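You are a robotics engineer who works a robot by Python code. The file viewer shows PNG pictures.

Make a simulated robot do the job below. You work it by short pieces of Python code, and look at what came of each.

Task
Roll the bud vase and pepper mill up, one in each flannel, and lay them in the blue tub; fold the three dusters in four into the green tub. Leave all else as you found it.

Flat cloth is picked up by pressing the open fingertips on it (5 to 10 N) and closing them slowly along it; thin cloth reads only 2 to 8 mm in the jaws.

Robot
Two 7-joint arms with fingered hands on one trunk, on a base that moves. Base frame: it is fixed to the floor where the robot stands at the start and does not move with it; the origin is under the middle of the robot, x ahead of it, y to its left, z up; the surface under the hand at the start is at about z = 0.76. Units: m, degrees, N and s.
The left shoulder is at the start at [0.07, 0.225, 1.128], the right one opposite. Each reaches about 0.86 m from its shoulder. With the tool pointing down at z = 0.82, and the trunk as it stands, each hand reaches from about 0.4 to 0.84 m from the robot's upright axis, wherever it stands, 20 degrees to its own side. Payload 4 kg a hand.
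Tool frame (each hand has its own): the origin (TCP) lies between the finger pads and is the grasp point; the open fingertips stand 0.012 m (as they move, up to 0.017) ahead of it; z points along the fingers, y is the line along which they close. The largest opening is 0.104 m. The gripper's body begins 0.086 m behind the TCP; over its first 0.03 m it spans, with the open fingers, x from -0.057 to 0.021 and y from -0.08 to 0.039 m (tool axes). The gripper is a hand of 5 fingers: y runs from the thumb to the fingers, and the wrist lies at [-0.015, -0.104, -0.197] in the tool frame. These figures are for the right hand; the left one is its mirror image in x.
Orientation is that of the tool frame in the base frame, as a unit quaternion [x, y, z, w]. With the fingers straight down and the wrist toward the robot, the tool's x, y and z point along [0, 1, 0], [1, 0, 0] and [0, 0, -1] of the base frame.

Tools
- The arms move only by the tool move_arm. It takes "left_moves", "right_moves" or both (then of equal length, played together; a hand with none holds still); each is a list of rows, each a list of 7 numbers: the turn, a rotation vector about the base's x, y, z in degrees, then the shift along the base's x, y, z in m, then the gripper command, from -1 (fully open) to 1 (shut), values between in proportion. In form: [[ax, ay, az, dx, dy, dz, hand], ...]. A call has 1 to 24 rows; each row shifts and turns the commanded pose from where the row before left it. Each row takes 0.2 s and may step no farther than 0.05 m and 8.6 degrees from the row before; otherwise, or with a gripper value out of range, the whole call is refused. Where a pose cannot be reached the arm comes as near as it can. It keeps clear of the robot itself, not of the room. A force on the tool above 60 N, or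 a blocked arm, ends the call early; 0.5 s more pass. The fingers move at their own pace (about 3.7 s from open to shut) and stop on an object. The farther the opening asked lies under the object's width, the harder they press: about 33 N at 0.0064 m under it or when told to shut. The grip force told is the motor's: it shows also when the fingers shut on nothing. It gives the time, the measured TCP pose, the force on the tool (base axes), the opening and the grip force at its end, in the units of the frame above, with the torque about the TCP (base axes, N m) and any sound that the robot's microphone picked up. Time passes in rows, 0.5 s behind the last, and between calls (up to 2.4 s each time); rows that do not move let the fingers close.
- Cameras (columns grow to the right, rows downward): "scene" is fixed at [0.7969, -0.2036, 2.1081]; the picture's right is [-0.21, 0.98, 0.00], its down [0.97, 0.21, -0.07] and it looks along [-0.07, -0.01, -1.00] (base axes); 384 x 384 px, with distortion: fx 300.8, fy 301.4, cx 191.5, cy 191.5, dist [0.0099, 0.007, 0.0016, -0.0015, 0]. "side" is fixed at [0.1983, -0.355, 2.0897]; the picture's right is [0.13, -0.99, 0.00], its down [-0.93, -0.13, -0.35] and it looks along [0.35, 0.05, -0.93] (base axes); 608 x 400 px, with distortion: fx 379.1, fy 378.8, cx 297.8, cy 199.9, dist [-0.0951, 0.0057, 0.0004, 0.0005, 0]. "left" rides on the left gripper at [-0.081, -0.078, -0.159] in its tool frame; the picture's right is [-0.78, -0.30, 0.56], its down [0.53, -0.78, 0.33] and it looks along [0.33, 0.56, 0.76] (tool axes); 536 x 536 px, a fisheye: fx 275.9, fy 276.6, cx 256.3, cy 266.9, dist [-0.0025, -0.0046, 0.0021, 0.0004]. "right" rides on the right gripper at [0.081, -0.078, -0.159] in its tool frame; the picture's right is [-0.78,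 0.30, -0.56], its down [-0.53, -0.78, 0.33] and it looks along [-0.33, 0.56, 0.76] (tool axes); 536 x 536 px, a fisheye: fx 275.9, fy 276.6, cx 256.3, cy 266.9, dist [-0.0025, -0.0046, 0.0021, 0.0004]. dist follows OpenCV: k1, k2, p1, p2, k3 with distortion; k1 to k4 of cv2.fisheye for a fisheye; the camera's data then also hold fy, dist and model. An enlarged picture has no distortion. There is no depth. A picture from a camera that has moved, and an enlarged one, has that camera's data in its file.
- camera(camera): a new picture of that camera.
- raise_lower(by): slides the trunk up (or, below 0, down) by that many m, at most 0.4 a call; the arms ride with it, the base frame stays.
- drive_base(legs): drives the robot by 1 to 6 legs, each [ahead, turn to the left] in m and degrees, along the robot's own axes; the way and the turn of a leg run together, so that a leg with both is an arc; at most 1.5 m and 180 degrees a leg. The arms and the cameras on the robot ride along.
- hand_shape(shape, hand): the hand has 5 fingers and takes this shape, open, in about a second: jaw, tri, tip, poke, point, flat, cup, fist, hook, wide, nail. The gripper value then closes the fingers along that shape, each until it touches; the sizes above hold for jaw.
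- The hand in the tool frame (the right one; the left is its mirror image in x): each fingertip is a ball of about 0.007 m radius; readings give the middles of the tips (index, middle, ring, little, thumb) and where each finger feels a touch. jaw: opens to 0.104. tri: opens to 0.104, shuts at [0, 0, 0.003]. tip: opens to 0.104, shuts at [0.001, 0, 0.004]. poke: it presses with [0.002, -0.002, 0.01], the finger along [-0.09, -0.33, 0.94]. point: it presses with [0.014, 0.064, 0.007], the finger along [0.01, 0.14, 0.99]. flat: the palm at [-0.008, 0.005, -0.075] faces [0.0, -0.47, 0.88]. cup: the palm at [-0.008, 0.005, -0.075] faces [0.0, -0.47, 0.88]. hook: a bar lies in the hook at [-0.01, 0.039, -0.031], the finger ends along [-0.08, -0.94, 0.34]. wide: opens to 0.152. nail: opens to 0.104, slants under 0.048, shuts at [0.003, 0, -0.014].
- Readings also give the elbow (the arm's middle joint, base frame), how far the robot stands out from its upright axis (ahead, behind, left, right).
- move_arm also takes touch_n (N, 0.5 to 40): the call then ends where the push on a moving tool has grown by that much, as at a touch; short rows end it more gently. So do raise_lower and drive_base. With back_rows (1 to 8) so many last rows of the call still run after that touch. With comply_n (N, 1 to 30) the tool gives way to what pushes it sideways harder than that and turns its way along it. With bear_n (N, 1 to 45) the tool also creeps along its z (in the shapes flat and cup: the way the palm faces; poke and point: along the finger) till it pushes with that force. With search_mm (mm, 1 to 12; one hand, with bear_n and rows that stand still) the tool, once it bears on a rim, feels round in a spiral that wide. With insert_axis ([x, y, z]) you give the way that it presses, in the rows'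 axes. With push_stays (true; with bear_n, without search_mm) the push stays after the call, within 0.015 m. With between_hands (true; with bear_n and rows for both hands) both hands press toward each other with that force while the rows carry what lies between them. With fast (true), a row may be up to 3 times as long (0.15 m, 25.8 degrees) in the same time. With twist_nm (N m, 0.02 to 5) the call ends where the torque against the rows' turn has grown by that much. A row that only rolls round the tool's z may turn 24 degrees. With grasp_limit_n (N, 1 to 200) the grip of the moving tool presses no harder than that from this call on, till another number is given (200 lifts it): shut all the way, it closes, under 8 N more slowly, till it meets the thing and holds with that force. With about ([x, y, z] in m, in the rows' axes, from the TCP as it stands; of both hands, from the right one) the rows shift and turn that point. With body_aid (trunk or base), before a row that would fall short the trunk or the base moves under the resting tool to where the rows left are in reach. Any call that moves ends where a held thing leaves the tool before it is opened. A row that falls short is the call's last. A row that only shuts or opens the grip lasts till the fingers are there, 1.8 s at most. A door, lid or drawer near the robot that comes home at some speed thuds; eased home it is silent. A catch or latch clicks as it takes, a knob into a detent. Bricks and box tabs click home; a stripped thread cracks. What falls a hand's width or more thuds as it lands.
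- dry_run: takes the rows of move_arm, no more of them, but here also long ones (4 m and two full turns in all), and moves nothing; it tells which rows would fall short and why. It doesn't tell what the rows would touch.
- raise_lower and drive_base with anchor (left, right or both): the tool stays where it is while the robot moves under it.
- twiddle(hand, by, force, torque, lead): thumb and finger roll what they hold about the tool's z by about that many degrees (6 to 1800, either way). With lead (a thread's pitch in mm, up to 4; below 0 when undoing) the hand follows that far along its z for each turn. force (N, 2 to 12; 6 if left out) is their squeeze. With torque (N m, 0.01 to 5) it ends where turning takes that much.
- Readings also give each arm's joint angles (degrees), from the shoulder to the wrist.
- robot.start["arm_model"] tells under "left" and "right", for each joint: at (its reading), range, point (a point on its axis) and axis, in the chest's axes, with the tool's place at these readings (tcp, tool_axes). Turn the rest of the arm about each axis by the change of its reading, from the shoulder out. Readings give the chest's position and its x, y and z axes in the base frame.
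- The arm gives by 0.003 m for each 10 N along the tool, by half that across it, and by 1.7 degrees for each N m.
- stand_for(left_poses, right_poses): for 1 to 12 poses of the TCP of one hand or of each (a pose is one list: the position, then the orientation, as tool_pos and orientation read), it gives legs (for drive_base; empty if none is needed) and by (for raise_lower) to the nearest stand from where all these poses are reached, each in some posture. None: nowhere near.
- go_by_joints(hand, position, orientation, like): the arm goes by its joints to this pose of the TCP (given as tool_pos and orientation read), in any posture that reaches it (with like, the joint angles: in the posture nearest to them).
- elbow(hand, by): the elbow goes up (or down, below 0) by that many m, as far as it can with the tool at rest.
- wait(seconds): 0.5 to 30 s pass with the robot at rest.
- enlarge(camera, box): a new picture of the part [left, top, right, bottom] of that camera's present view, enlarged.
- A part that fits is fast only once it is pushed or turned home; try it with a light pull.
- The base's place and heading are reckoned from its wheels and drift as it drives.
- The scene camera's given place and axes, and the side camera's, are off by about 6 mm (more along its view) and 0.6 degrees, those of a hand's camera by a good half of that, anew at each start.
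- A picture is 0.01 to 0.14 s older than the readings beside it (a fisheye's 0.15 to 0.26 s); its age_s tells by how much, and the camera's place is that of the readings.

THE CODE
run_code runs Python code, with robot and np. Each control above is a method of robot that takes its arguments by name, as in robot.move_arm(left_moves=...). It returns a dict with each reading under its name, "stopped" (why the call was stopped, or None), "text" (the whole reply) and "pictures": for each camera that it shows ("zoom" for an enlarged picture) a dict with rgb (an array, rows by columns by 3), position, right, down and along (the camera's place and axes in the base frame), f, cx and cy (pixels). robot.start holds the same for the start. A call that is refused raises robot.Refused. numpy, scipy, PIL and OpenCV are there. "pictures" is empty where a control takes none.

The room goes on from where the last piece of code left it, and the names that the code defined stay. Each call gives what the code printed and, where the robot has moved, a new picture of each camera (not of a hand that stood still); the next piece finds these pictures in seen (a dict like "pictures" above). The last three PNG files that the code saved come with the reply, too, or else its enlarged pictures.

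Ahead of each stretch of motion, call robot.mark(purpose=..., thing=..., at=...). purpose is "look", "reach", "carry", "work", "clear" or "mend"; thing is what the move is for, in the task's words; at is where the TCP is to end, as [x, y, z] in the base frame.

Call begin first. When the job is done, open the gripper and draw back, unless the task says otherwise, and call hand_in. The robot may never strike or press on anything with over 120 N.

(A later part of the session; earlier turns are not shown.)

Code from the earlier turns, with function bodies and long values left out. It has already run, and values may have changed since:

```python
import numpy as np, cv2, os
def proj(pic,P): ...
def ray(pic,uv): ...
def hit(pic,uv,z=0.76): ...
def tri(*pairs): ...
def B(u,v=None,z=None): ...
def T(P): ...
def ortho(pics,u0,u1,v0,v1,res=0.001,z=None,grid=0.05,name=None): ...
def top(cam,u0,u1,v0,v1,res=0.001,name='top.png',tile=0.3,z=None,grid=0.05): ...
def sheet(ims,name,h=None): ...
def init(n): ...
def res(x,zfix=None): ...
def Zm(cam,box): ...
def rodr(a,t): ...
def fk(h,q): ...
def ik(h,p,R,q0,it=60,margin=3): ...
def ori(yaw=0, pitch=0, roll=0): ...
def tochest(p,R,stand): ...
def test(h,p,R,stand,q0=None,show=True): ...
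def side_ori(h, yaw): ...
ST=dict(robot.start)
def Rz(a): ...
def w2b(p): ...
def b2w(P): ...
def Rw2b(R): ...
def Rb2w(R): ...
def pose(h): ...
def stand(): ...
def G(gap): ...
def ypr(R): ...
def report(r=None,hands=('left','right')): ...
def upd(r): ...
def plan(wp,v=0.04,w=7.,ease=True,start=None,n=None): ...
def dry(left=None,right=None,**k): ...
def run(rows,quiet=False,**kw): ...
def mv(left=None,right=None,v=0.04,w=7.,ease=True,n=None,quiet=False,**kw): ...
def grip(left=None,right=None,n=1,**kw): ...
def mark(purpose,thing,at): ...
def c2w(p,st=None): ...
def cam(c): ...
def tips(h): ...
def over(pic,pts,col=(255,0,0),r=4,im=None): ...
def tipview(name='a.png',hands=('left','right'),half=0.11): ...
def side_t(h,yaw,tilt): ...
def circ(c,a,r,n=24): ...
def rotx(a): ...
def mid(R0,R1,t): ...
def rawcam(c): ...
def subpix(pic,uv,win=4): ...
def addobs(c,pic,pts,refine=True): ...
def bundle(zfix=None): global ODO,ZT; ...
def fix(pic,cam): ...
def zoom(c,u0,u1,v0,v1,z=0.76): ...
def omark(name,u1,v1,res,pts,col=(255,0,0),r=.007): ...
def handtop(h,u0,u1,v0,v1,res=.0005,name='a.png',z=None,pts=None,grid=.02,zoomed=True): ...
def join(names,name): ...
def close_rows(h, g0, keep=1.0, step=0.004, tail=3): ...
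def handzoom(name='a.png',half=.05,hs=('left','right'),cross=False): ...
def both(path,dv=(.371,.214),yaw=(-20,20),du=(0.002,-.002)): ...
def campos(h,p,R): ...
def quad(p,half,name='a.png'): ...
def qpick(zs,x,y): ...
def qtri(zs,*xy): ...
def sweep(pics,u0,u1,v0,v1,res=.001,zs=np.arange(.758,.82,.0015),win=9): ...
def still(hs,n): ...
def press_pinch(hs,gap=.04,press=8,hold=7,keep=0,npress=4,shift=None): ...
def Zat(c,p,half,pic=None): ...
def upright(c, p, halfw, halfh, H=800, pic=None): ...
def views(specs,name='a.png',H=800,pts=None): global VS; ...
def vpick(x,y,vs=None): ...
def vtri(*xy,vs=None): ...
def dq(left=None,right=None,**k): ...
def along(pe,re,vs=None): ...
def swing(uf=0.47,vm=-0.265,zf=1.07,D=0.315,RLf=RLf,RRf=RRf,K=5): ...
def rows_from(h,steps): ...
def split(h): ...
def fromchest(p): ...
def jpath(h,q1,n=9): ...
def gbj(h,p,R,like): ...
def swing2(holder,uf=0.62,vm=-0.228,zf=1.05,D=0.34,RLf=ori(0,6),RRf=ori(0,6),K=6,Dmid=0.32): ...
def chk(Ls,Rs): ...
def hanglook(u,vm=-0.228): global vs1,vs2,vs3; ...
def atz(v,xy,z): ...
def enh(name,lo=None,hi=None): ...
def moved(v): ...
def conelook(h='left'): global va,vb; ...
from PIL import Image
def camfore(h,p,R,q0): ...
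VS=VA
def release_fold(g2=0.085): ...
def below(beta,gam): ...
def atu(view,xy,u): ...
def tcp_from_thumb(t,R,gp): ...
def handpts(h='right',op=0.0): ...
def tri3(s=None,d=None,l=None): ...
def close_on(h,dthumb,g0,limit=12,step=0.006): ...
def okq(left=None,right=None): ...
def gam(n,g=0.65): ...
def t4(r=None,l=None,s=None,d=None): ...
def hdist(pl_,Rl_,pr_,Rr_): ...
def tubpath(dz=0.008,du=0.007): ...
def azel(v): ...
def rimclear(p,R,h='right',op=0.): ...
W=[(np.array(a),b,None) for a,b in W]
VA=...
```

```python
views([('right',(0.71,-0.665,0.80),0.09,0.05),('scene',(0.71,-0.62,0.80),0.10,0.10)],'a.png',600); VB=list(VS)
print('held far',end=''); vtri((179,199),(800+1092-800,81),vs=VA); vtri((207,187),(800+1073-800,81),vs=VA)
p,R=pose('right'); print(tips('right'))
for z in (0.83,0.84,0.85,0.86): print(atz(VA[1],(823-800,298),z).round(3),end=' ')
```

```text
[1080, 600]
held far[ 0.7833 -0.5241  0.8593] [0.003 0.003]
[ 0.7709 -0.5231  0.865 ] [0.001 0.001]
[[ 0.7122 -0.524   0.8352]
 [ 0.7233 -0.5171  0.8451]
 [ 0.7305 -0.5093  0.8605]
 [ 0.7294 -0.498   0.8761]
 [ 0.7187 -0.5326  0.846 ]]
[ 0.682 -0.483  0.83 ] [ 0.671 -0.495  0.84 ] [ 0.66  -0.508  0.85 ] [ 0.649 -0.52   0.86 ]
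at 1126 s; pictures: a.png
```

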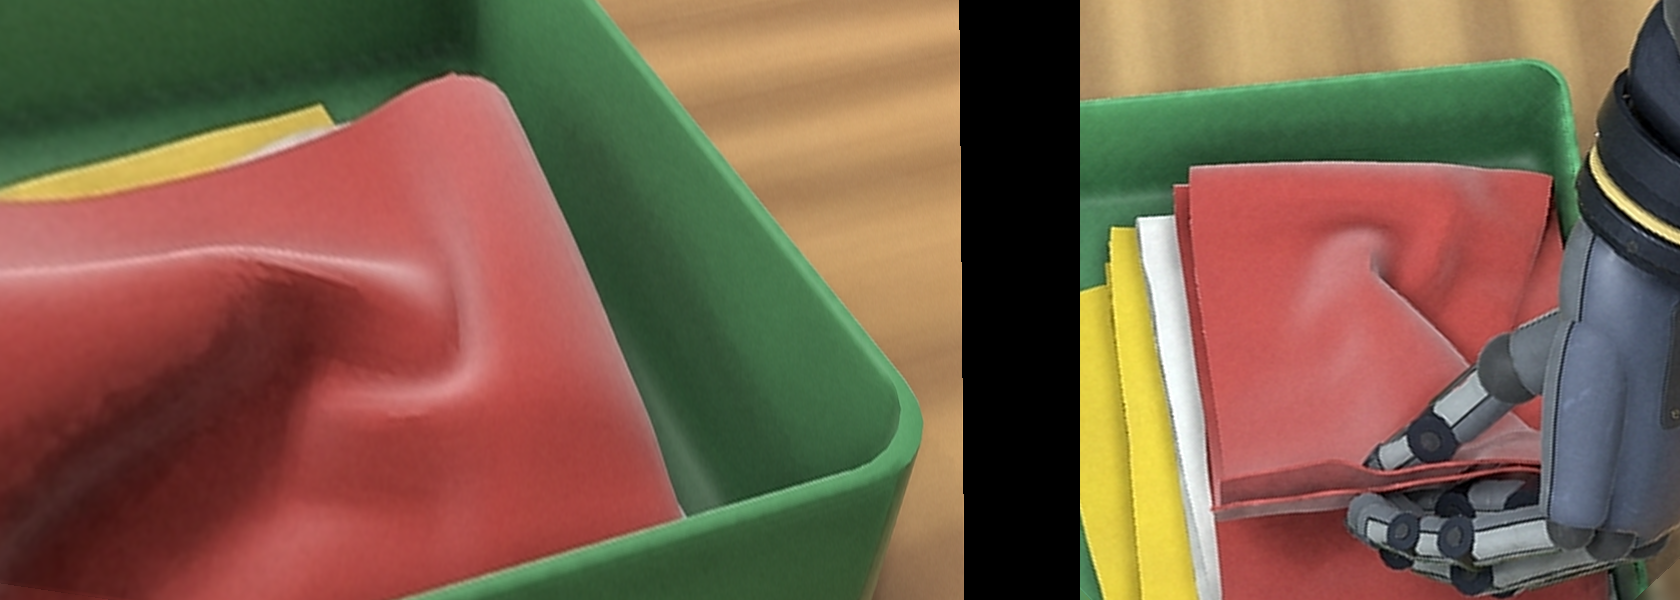

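```python
Ra=ori(110,-31,-43)
W0=[(np.array((0.717,-0.513,0.844)),Ra,None)]
W1=[(np.array((0.720,-0.508,0.846)),Ra,G(0.014)),(np.array((0.723,-0.498,0.850)),Ra,G(0.026)),(np.array((0.725,-0.484,0.857)),ori(108,-28,-42),G(0.026)),(np.array((0.726,-0.458,0.878)),ori(103,-20,-40),G(0.026)),(np.array((0.71,-0.445,0.935)),ori(95,-5,-35),G(0.026))]
print([rimclear(a,b,op=0.026)[:2] for a,b,_ in W0+W1])
if dq(None,W0+W1) and min(rimclear(a,b,op=0.026)[0] for a,b,_ in W0+W1)>0.005:
    mark('work','red duster',W0[0][0])
    r=mv(right=W0,n=3,quiet=True)
    mark('clear','red duster',W1[-1][0])
    r=mv(right=W1[:2],n=5,quiet=True)
    r=mv(right=W1[2:],v=0.014,w=4)
    top('scene',0.6,0.88,-0.74,-0.40,res=0.0005,name='a.png',z=0.79); top('side',0.6,0.88,-0.74,-0.40,res=0.0005,name='b.png',z=0.79)
    views([('left',(0.72,-0.56,0.80),0.13,0.08),('right',(0.72,-0.57,0.80),0.13,0.10)],'c.png',550); VA=list(VS)
```

```text
[(np.float64(0.008), np.float64(0.811)), (np.float64(0.012), np.float64(0.813)), (np.float64(0.016), np.float64(0.817)), (np.float64(0.023), np.float64(0.825)), (np.float64(0.022), np.float64(0.849)), (np.float64(0.084), np.float64(0.913))]
8 rows: every row is in reach
right p [ 0.709  -0.4447  0.9352] ypr [ 95.   -5.1 -34.9] F [ 1.7  0.7 -1. ] gap 0.0262 gf 0.0 q [ 59.  32. -56.  71.  81. -55. -83.] elb [ 0.34 -0.69  1.09]
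  > right joints allow a turn about the tool's z of: [110.0, -130.0]
[893, 715]
at 1131 s; pictures: scene, right, side, a.png, b.png, c.png
```

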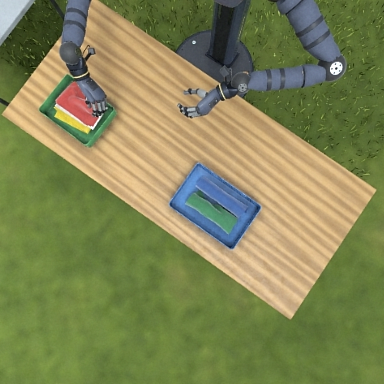

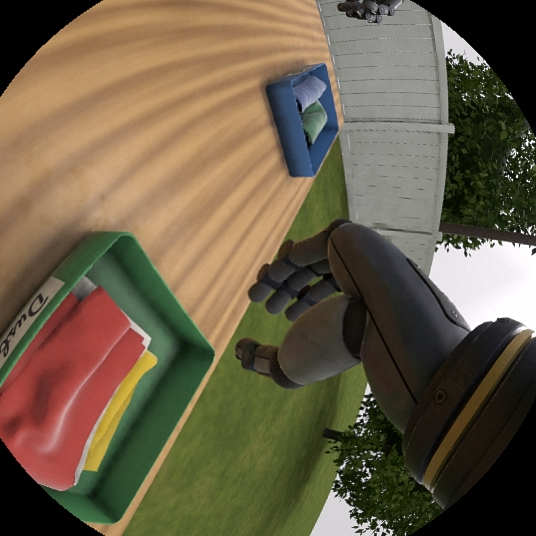

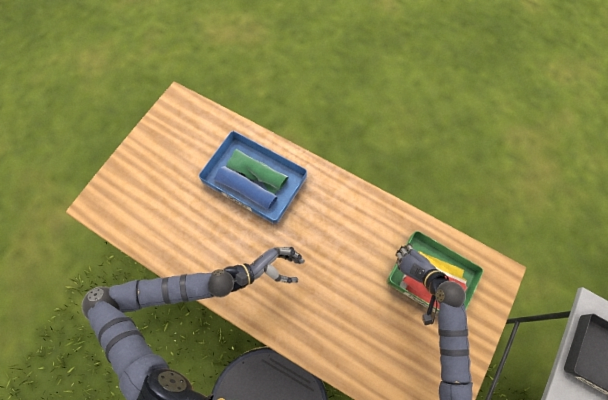

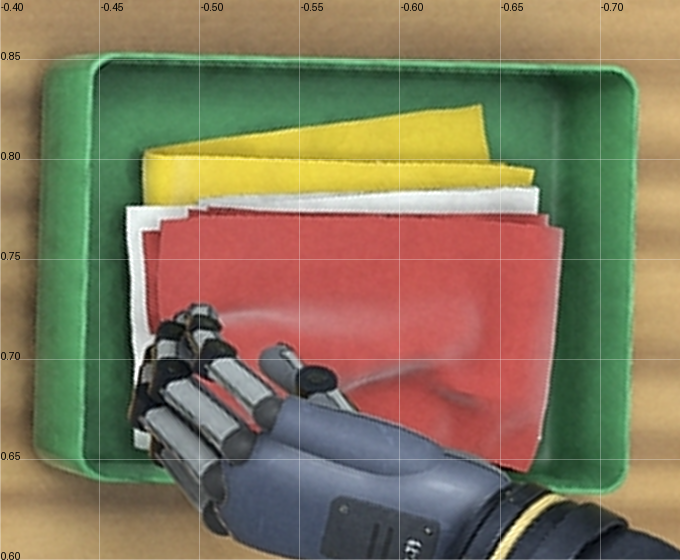

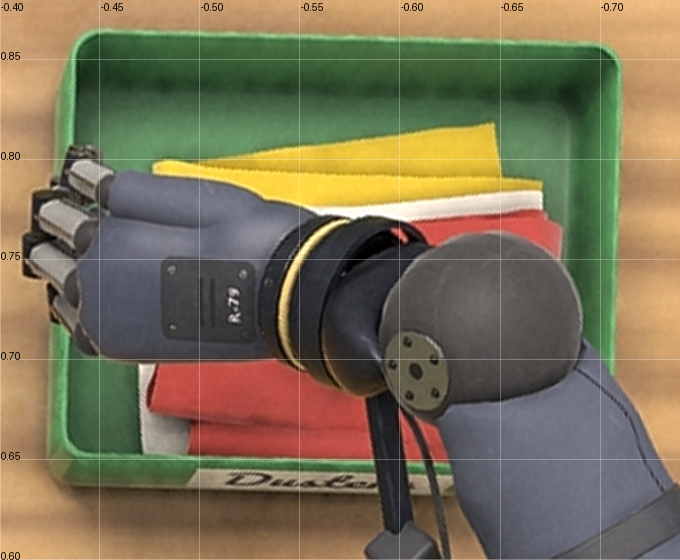

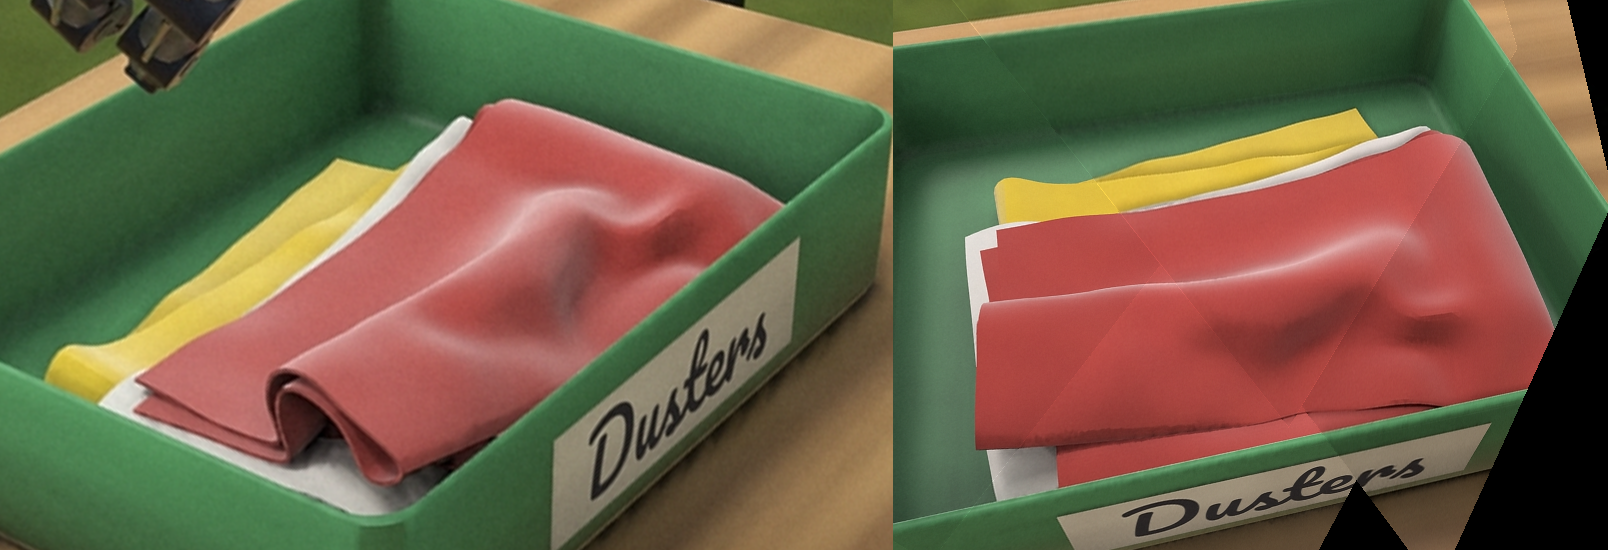

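```python
print('ridge end',end=''); vtri((286,369),(982,305),vs=VA)
print('near corner',end=''); vtri((398,480),(977,448),vs=VA)
print('far corner',end=''); vtri((135,379),(997,231),vs=VA)
print('bump',end=''); vtri((580,193),(1400,232),vs=VA)
print('crest'); along([(350,338),(420,298),(480,245)],[(982,305),(1100,290),(1200,282),(1300,258),(1400,230)],vs=VA)
print('end edge'); along([(320,385),(350,415),(385,450)],[(982,305),(976,340),(976,400),(977,448)],vs=VA)
print('closed edge'); along([(1050,445),(1150,430),(1250,420)],[(398,480),(440,465),(495,440),(560,400)],vs=VA)
print('lower half',end=''); vtri((1057,447),(420,477),vs=VA)
```

```text
ridge end[ 0.7173 -0.4789  0.8131] [0.0025 0.0025]
near corner[ 0.6751 -0.471   0.7981] [0.0017 0.0017]
far corner[ 0.7719 -0.4801  0.7887] [0.0016 0.0016]
bump[ 0.7216 -0.6306  0.7981] [0.0041 0.0041]
crest
(350, 338) [ 0.7321 -0.5291  0.7898] [0.0001 0.0001]
(420, 298) [ 0.7294 -0.5599  0.789 ] [0.0001 0.0001]
(480, 245) [ 0.7265 -0.5876  0.7948] [0.0001 0.0001]
end edge
(320, 385) [ 0.7009 -0.4754  0.8136] [0.0003 0.0003]
(350, 415) [ 0.6909 -0.4741  0.8093] [0.0003 0.0003]
(385, 450) [ 0.6782 -0.4722  0.8042] [0. 0.]
closed edge
(1050, 445) [ 0.677  -0.4913  0.7883] [0.0001 0.0001]
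(1150, 430) [ 0.68   -0.5237  0.7769] [0.0001 0.0001]
(1250, 420) [ 0.6782 -0.5588  0.772 ] [0.001 0.001]
lower half[ 0.6802 -0.4921  0.7826] [0.0013 0.0013]
at 1131 s; pictures: none, as the robot has not moved
```

```python
gp=0.05
Wa=[(np.array((0.706,-0.50,0.895)),ori(92,3,-20),G(gp)),(np.array((0.702,-0.527,0.842)),ori(90,8,-11),G(gp))]
Wb=[(np.array((0.699,-0.528,0.822)),ori(90,8,-10),G(gp)),(np.array((0.690,-0.527,0.810)),ori(90,6,-7),G(gp)),(np.array((0.673,-0.524,0.801)),ori(90,3.5,-2),G(gp))]
q=np.array(ST['right_joint angles'])
for a,b,_ in Wa+Wb:
    c=camfore('right',a,b,q); q=c[1]; print(a.round(3),c,rimclear(a,b,op=gp)[:2])
if dq(None,Wa+Wb) and min(rimclear(a,b,op=gp)[0] for a,b,_ in Wa+Wb)>0.004:
    mark('reach','red duster',Wa[-1][0])
    r=mv(right=Wa,v=0.022,w=6,quiet=True)
    mark('work','red duster',Wb[-1][0])
    r=mv(right=Wb,v=0.007,w=3)
    views([('left',(0.71,-0.54,0.80),0.12,0.07),('right',(0.70,-0.54,0.80),0.11,0.07)],'c.png',520); VA=list(VS)
    top('scene',0.6,0.88,-0.74,-0.40,res=0.0005,name='a.png',z=0.79)
```

```text
[ 0.706 -0.5    0.895] (0.08, array([ 59.,  28., -47.,  50.,  91., -68., -93.]), 0.0) (np.float64(0.06), np.float64(0.878))
[ 0.702 -0.527  0.842] (0.079, array([  68.,   15.,  -36.,    7.,   88.,  -77., -115.]), 0.001) (np.float64(0.04), np.float64(0.824))
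[ 0.699 -0.528  0.822] (0.079, array([  71.,   12.,  -32.,    5.,   84.,  -76., -122.]), 0.104) (np.float64(0.033), np.float64(0.805))
[ 0.69  -0.527  0.81 ] (0.076, array([  70.,   11.,  -32.,    5.,   82.,  -76., -120.]), 0.116) (np.float64(0.023), np.float64(0.795))
[ 0.673 -0.524  0.801] (0.071, array([  70.,   10.,  -35.,    5.,   80.,  -78., -116.]), 0.126) (np.float64(0.007), np.float64(0.79))
8 rows: right hand would fall short: row 6 (row 6: joint 4 at its end (1 is at the shoulder); short by 0.022 m and 2.0 degrees; the last pose is in reach with the trunk moved by -0.05 m; with body_aid the robot looks for a place from which the rows are in reac
at 1131 s; pictures: scene, side
```

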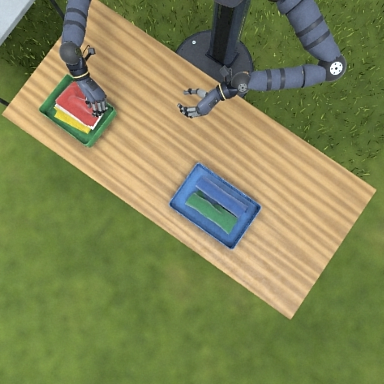

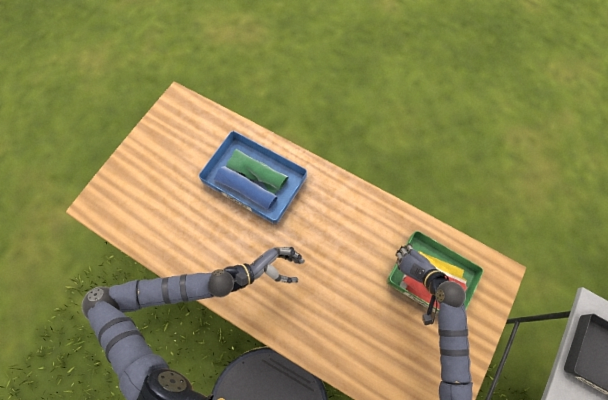

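```python
Wa=[(np.array((0.706,-0.49,0.93)),ori(92,3,-22),G(gp)),(np.array((0.702,-0.527,0.915)),ori(90,8,-12),G(gp))]
up=np.array((0,0,0.07))
ok=dq(None,Wa+[(a+up,b,g) for a,b,g in Wb])
if ok:
    mark('reach','red duster',Wa[-1][0]-up)
    r=mv(right=Wa,v=0.025,w=6,quiet=True)
    r=robot.raise_lower(by=-0.07); upd(r); print(pose('right')[0],pose('left')[0],r['stopped'])
    views([('left',(0.71,-0.54,0.81),0.12,0.07),('right',(0.70,-0.54,0.80),0.11,0.07)],'c.png',520); VA=list(VS)
```

```text
8 rows: every row is in reach
[ 0.7029 -0.527   0.8449] [ 0.4898 -0.16    0.9306] None
[891, 817]
at 1134 s; pictures: scene, right, left, side, c.png
```

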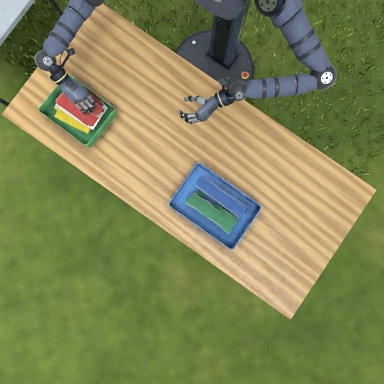

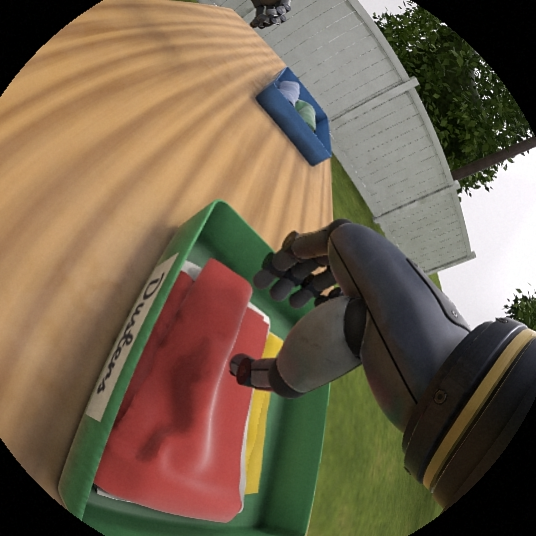

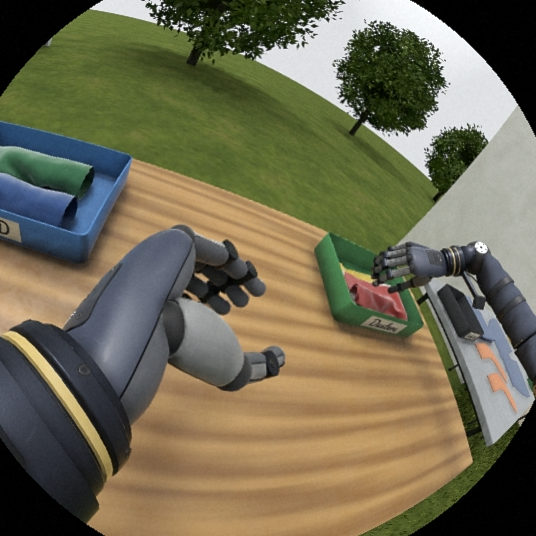

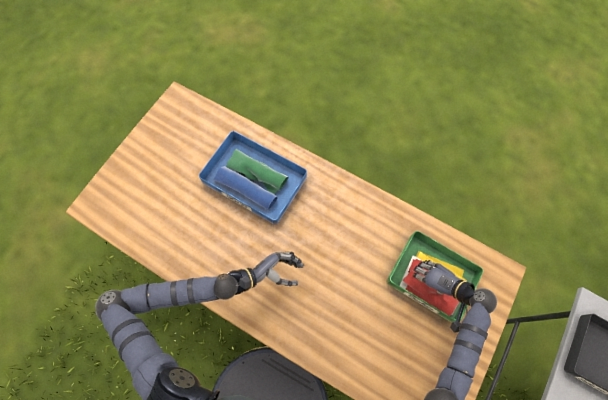

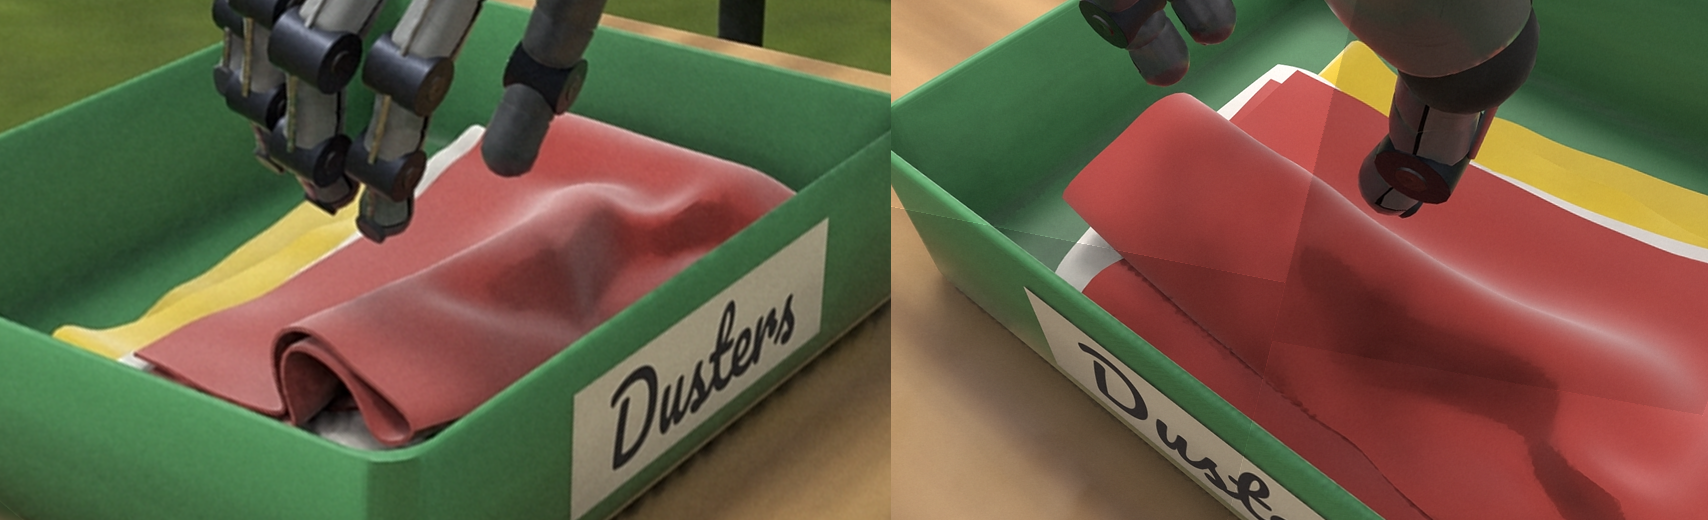

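```python
if dq(None,Wb):
    mark('work','red duster',Wb[-1][0])
    r=mv(right=Wb,v=0.006,w=3)
    print(tips('right'))
    views([('left',(0.71,-0.54,0.81),0.12,0.07),('right',(0.70,-0.54,0.80),0.11,0.07)],'c.png',520); VA=list(VS)
    top('scene',0.6,0.88,-0.74,-0.40,res=0.0005,name='a.png',z=0.79)
```

```text
2 rows: every row is in reach
right p [ 0.6724 -0.5243  0.8   ] ypr [89.8  3.3 -1.8] F [ 1.  -0.4  0. ] gap 0.0484 gf 0.0 q [ 66.  23. -53.  29.  97. -81. -94.] elb [ 0.37 -0.64  1.04]
  > right joints allow a turn about the tool's z of: [200.0, 0.0]
[[ 0.6661 -0.4922  0.7972]
 [ 0.684  -0.4924  0.7984]
 [ 0.7006 -0.4924  0.8025]
 [ 0.7156 -0.4907  0.8159]
 [ 0.6716 -0.5568  0.7949]]
[891, 817]
at 1137 s; pictures: scene, right, side, c.png, a.png
```

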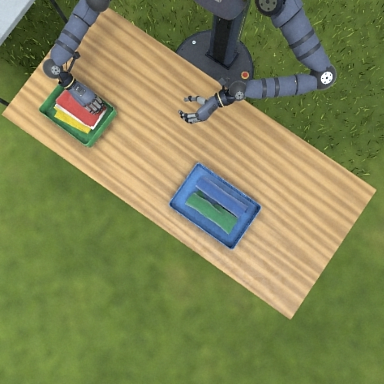

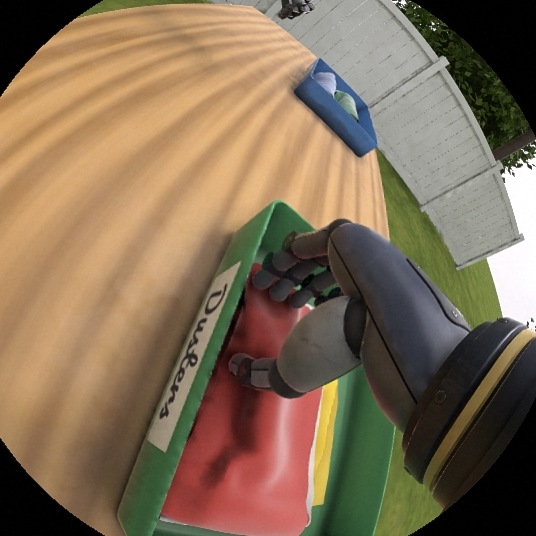

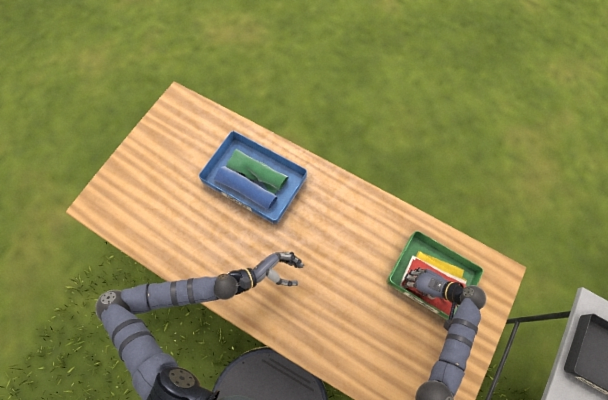

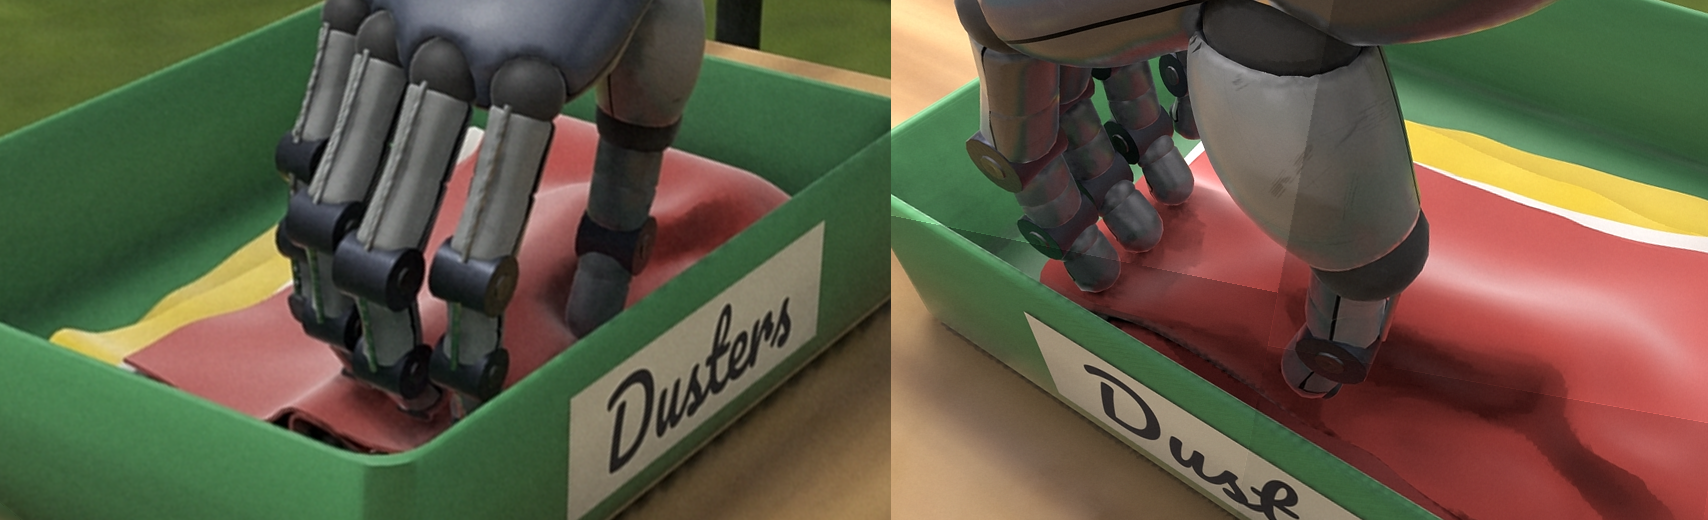

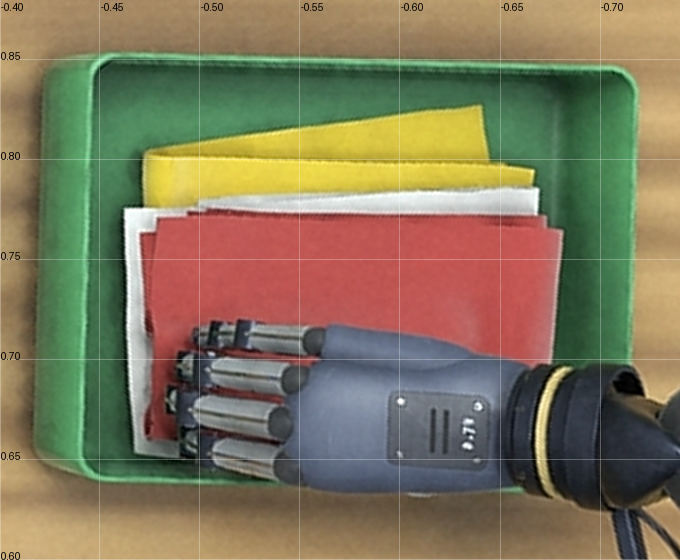

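```python
p,R=pose('right')
Wc=[(p+[-0.006,0.001,-0.002],R,G(gp))]
Wd=[(p+[-0.003,0.001,0.02],R,G(gp)),(np.array((0.668,-0.523,0.875)),ori(88,4,-6),G(gp)),(np.array((0.58,-0.53,0.95)),ori(70,8,-14),G(gp)),(np.array((0.47,-0.545,0.97)),ori(50,12,-18),G(gp))]
q=np.array(ST['right_joint angles'])
for a,b,_ in Wc+Wd:
    c=camfore('right',a,b,q); q=c[1]; print(a.round(3),c,rimclear(a,b,op=gp)[:2])
if dq(None,Wc+Wd):
    mark('work','red duster',Wc[0][0])
    r=mv(right=Wc,n=2,quiet=True)
    mark('clear','red duster',Wd[-1][0])
    r=mv(right=Wd,v=0.025,w=6)
    top('scene',0.6,0.88,-0.74,-0.40,res=0.0005,name='a.png',z=0.79); top('side',0.6,0.88,-0.74,-0.40,res=0.0005,name='b.png',z=0.79)
    views([('left',(0.72,-0.56,0.80),0.13,0.08),('right',(0.72,-0.57,0.80),0.13,0.09)],'c.png',520); VA=list(VS)
```

```text
[ 0.666 -0.523  0.798] (0.06, array([ 63.,  25., -50.,  34.,  94., -81., -91.]), 0.0) (np.float64(0.001), np.float64(0.787))
[ 0.669 -0.523  0.82 ] (0.058, array([ 64.,  26., -50.,  36.,  95., -83., -89.]), 0.0) (np.float64(0.005), np.float64(0.809))
[ 0.668 -0.523  0.875] (0.062, array([ 64.,  33., -51.,  53.,  97., -80., -79.]), 0.0) (np.float64(0.032), np.float64(0.862))
[ 0.58 -0.53  0.95] (0.099, array([ 52.,  59., -45., 102.,  89., -60., -41.]), 0.0) (np.float64(0.124), np.float64(0.931))
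[ 0.47  -0.545  0.97 ] (0.106, array([ 38.,  84., -42., 137.,  61., -44.,   8.]), 0.0) (np.float64(0.196), np.float64(0.947))
10 rows: every row is in reach
right p [ 0.4699 -0.5445  0.9705] ypr [ 50.   12.1 -18.1] F [1.4 0.7 0.7] gap 0.0484 gf 0.1 q [ 38.  83. -41. 136.  61. -44.   8.] elb [ 0.14 -0.86  1.13]
  > right joints allow a turn about the tool's z of: [20.0, -210.0]
[845, 751]
at 1141 s; pictures: scene, right, side, a.png, b.png, c.png
```

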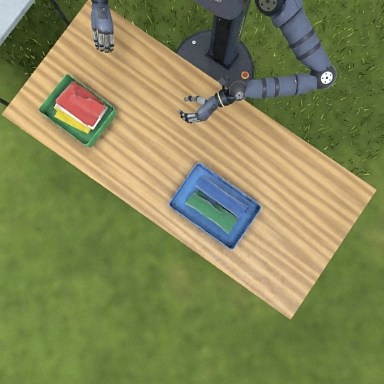

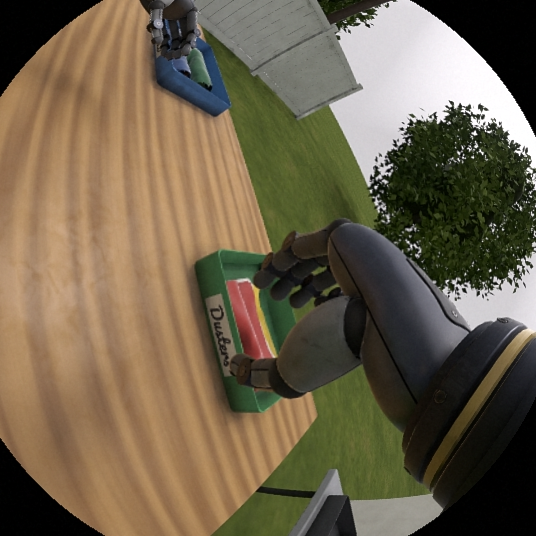

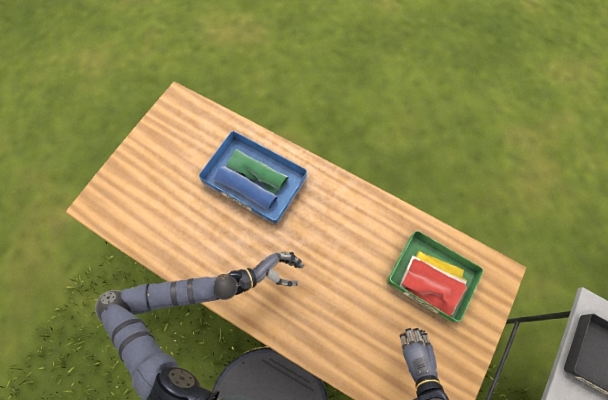

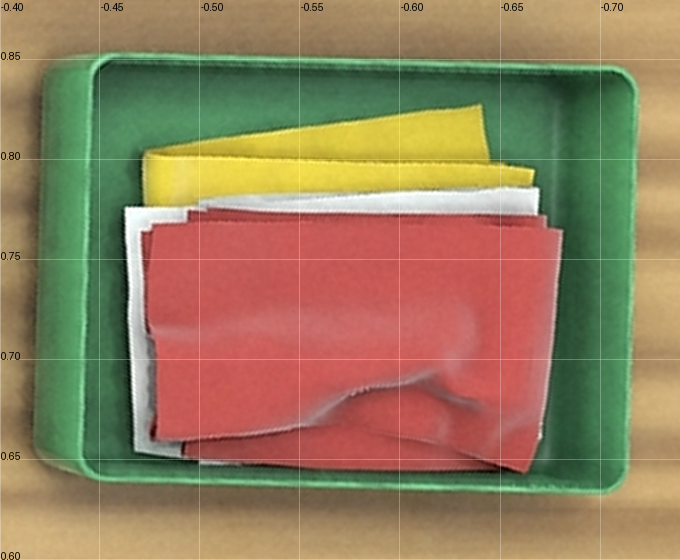

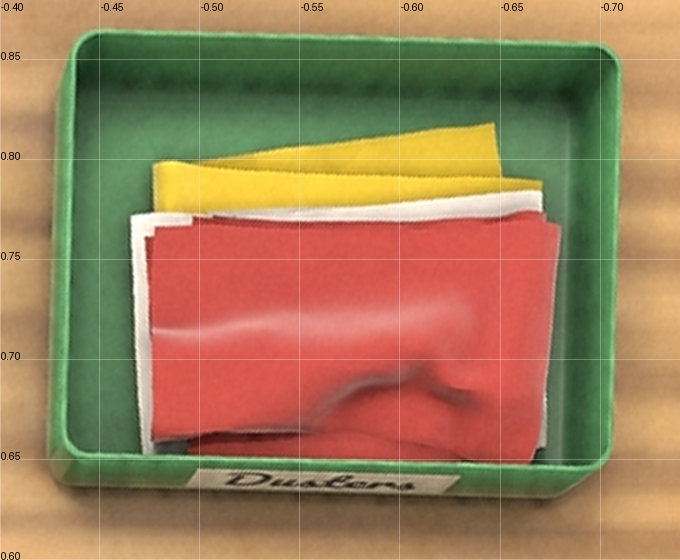

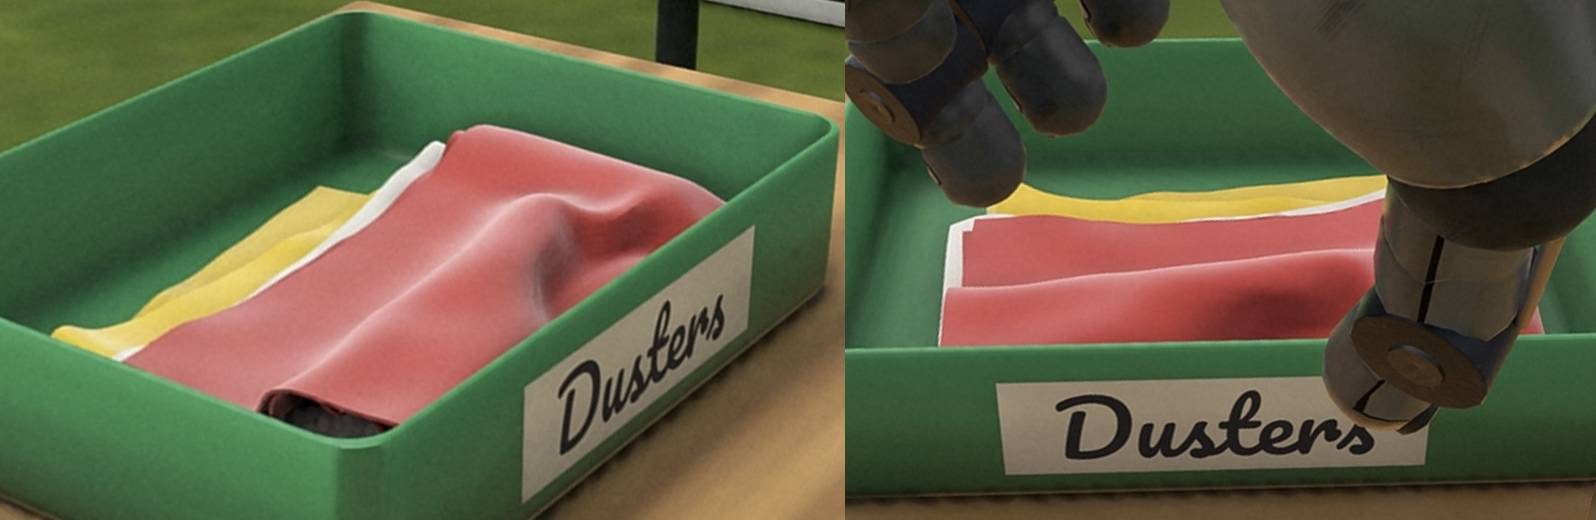

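```python
top('scene',0.58,0.90,-0.04,0.40,res=0.0005,name='a.png',z=0.80)
views([('left',(0.74,0.18,0.80),0.19,0.11),('side',(0.74,0.18,0.80),0.2,0.14)],'b.png',500)
a=robot.start['pictures']['side']['rgb']; b=robot.camera(camera='side')['pictures']['side']['rgb']
a2=robot.start['pictures']['scene']['rgb']; b2=robot.camera(camera='scene')['pictures']['scene']['rgb']
pad=lambda x:np.pad(x,((0,16),(0,0),(0,0)))
Image.fromarray(np.vstack([np.hstack([a,pad(a2)]),np.hstack([b,pad(b2)])])).resize((1488,1200)).save('c.png')
```

```text
[863, 714]
at 1141 s; pictures: a.png, b.png, c.png
```

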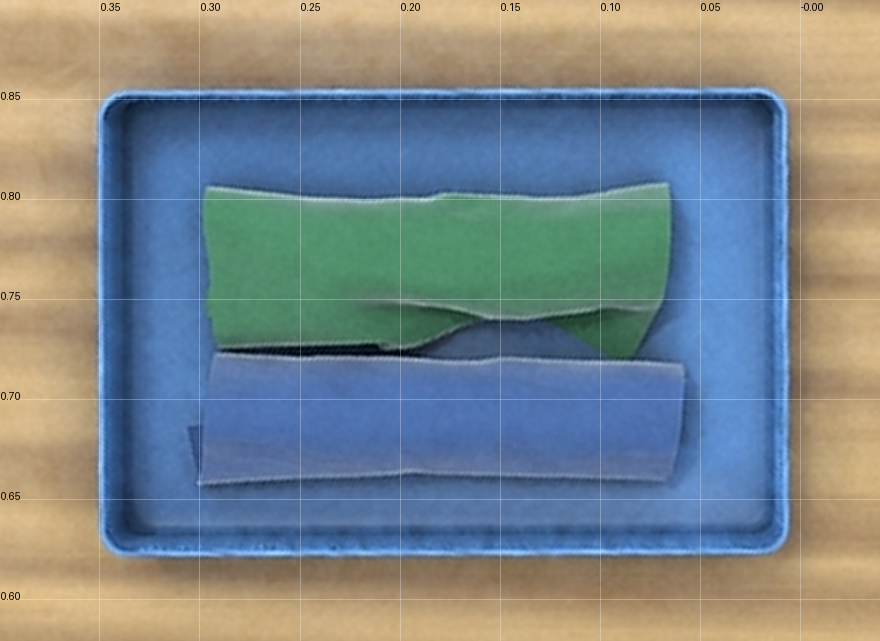

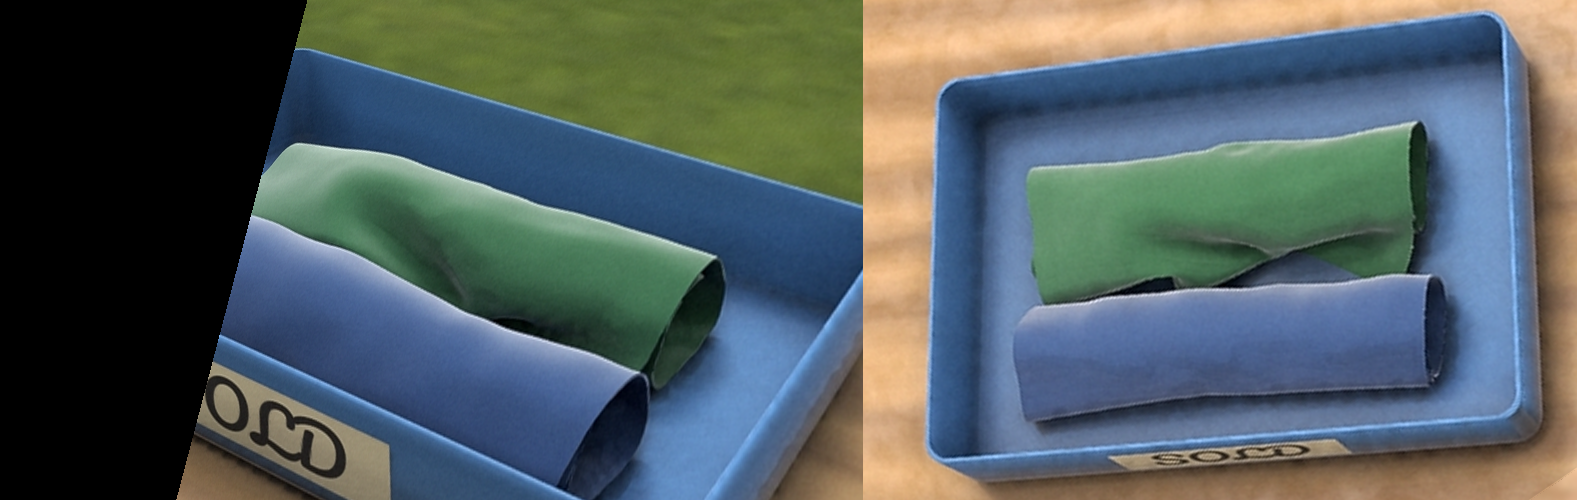

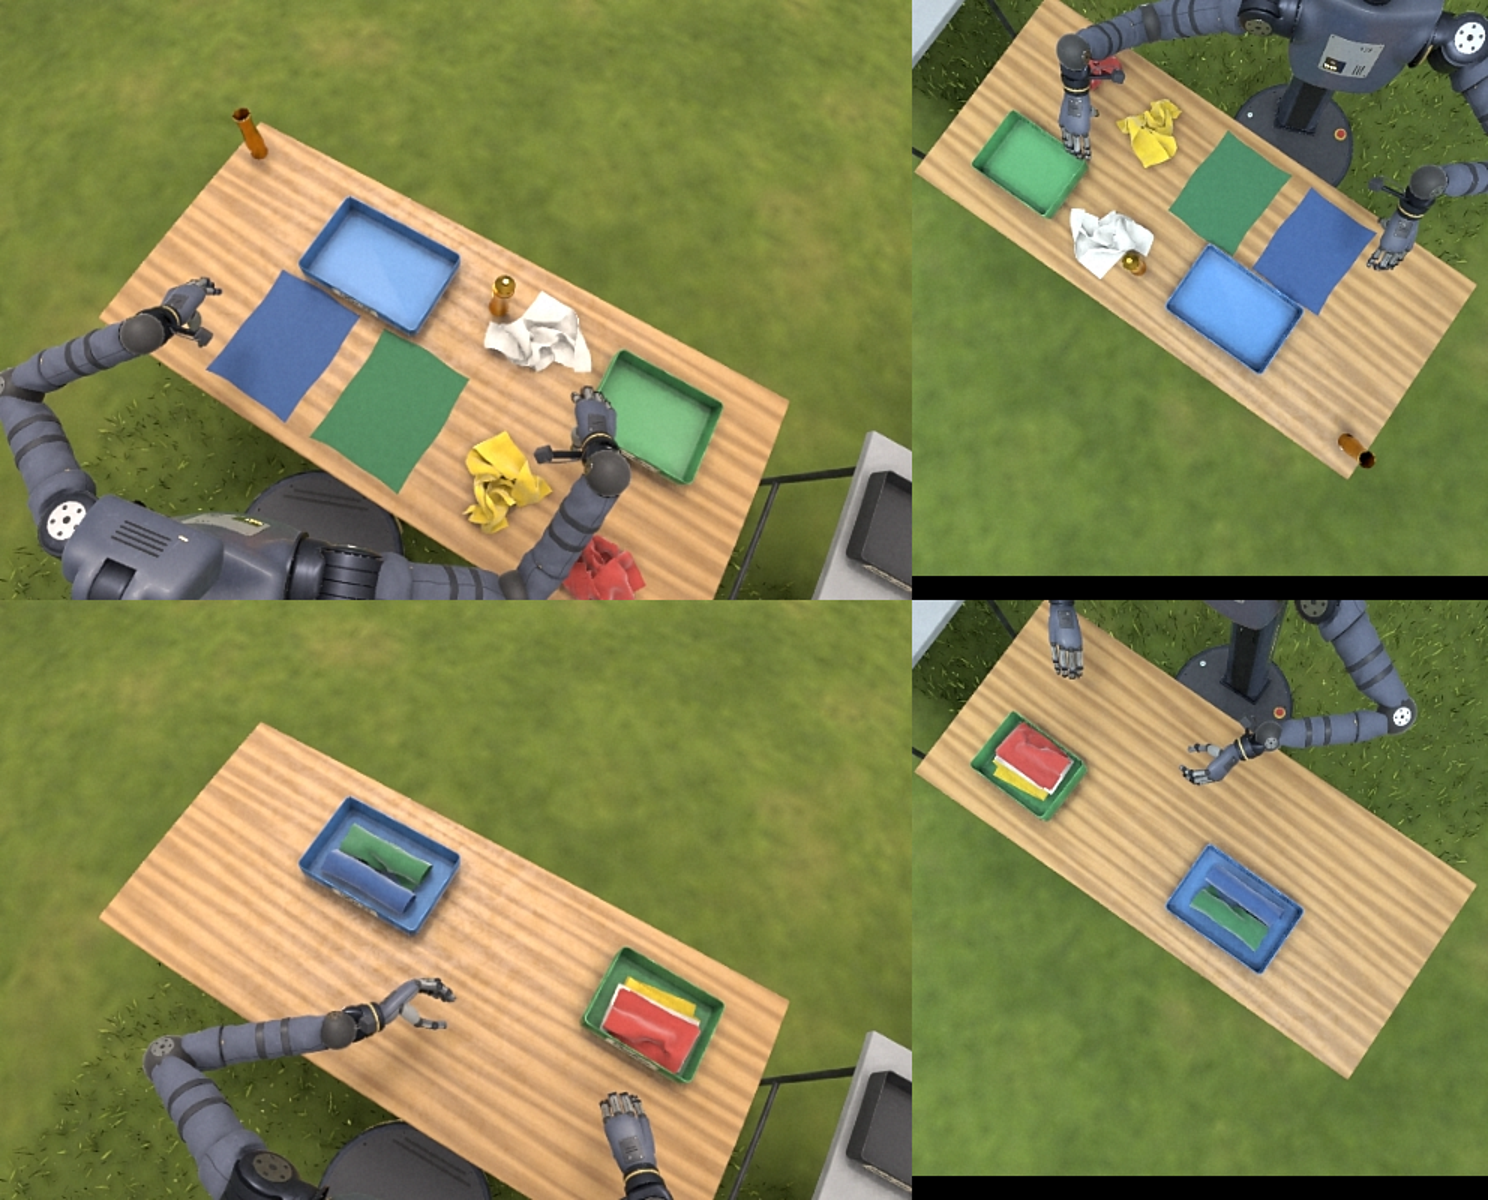

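```python
pL,RL=pose('left'); pR,RR=pose('right')
Lw=[(pL+[-0.02,0.07,0.06],RL,-1.)]; Rw=[(pR+[-0.01,0,0.03],RR,-1.)]
if dq(Lw,Rw):
    mark('clear','dusters',Lw[0][0])
    r=mv(left=Lw,right=Rw,n=9)
```

```text
4 rows: every row is in reach
left p [ 0.4696 -0.0898  0.9905] ypr [ 15.1  -0.1 -64.9] F [-4.6  1.1  0.1] gap 0.0944 gf 0.0 q [ 24.  87. -44. 130.  30.  -9. 120.] elb [0.08 0.25 1.14]
right p [ 0.4603 -0.5454  1.0007] ypr [ 50.   12.1 -18.1] F [ 1.4 -0.3  0. ] gap 0.0979 gf 0.1 q [ 42.  85. -38. 138.  67. -47.   7.] elb [ 0.13 -0.86  1.14]
  > left joints allow a turn about the tool's z of: [0.0, -170.0]
  > right joints allow a turn about the tool's z of: [10.0, -210.0]
at 1143 s; pictures: scene, right, left, side
```

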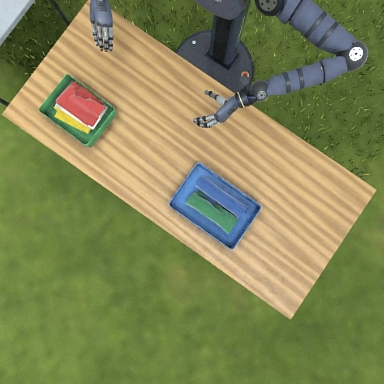

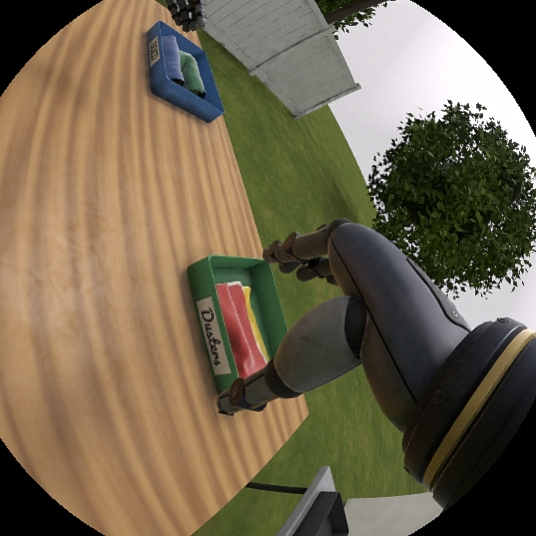

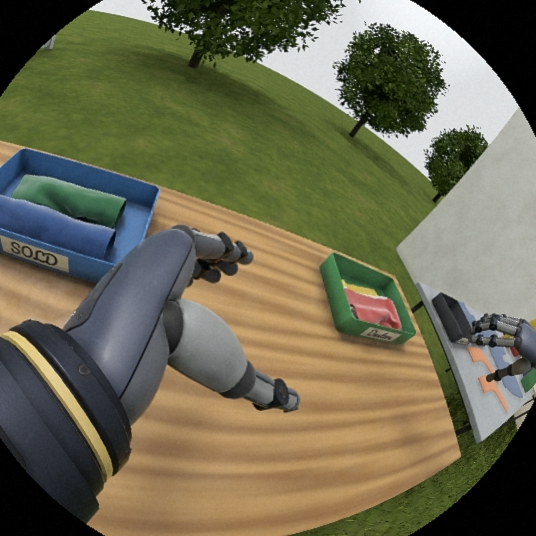

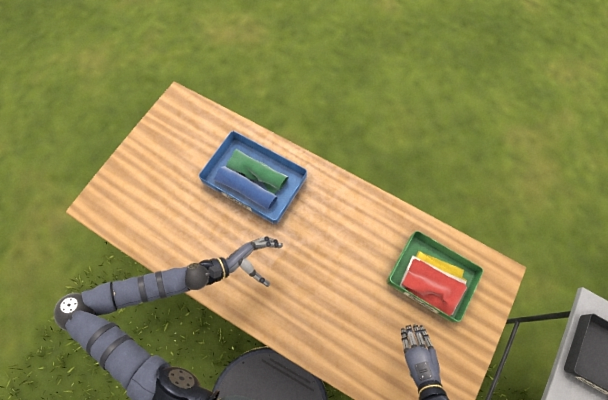

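Request:
hand_in()

```text
Handed in.
```

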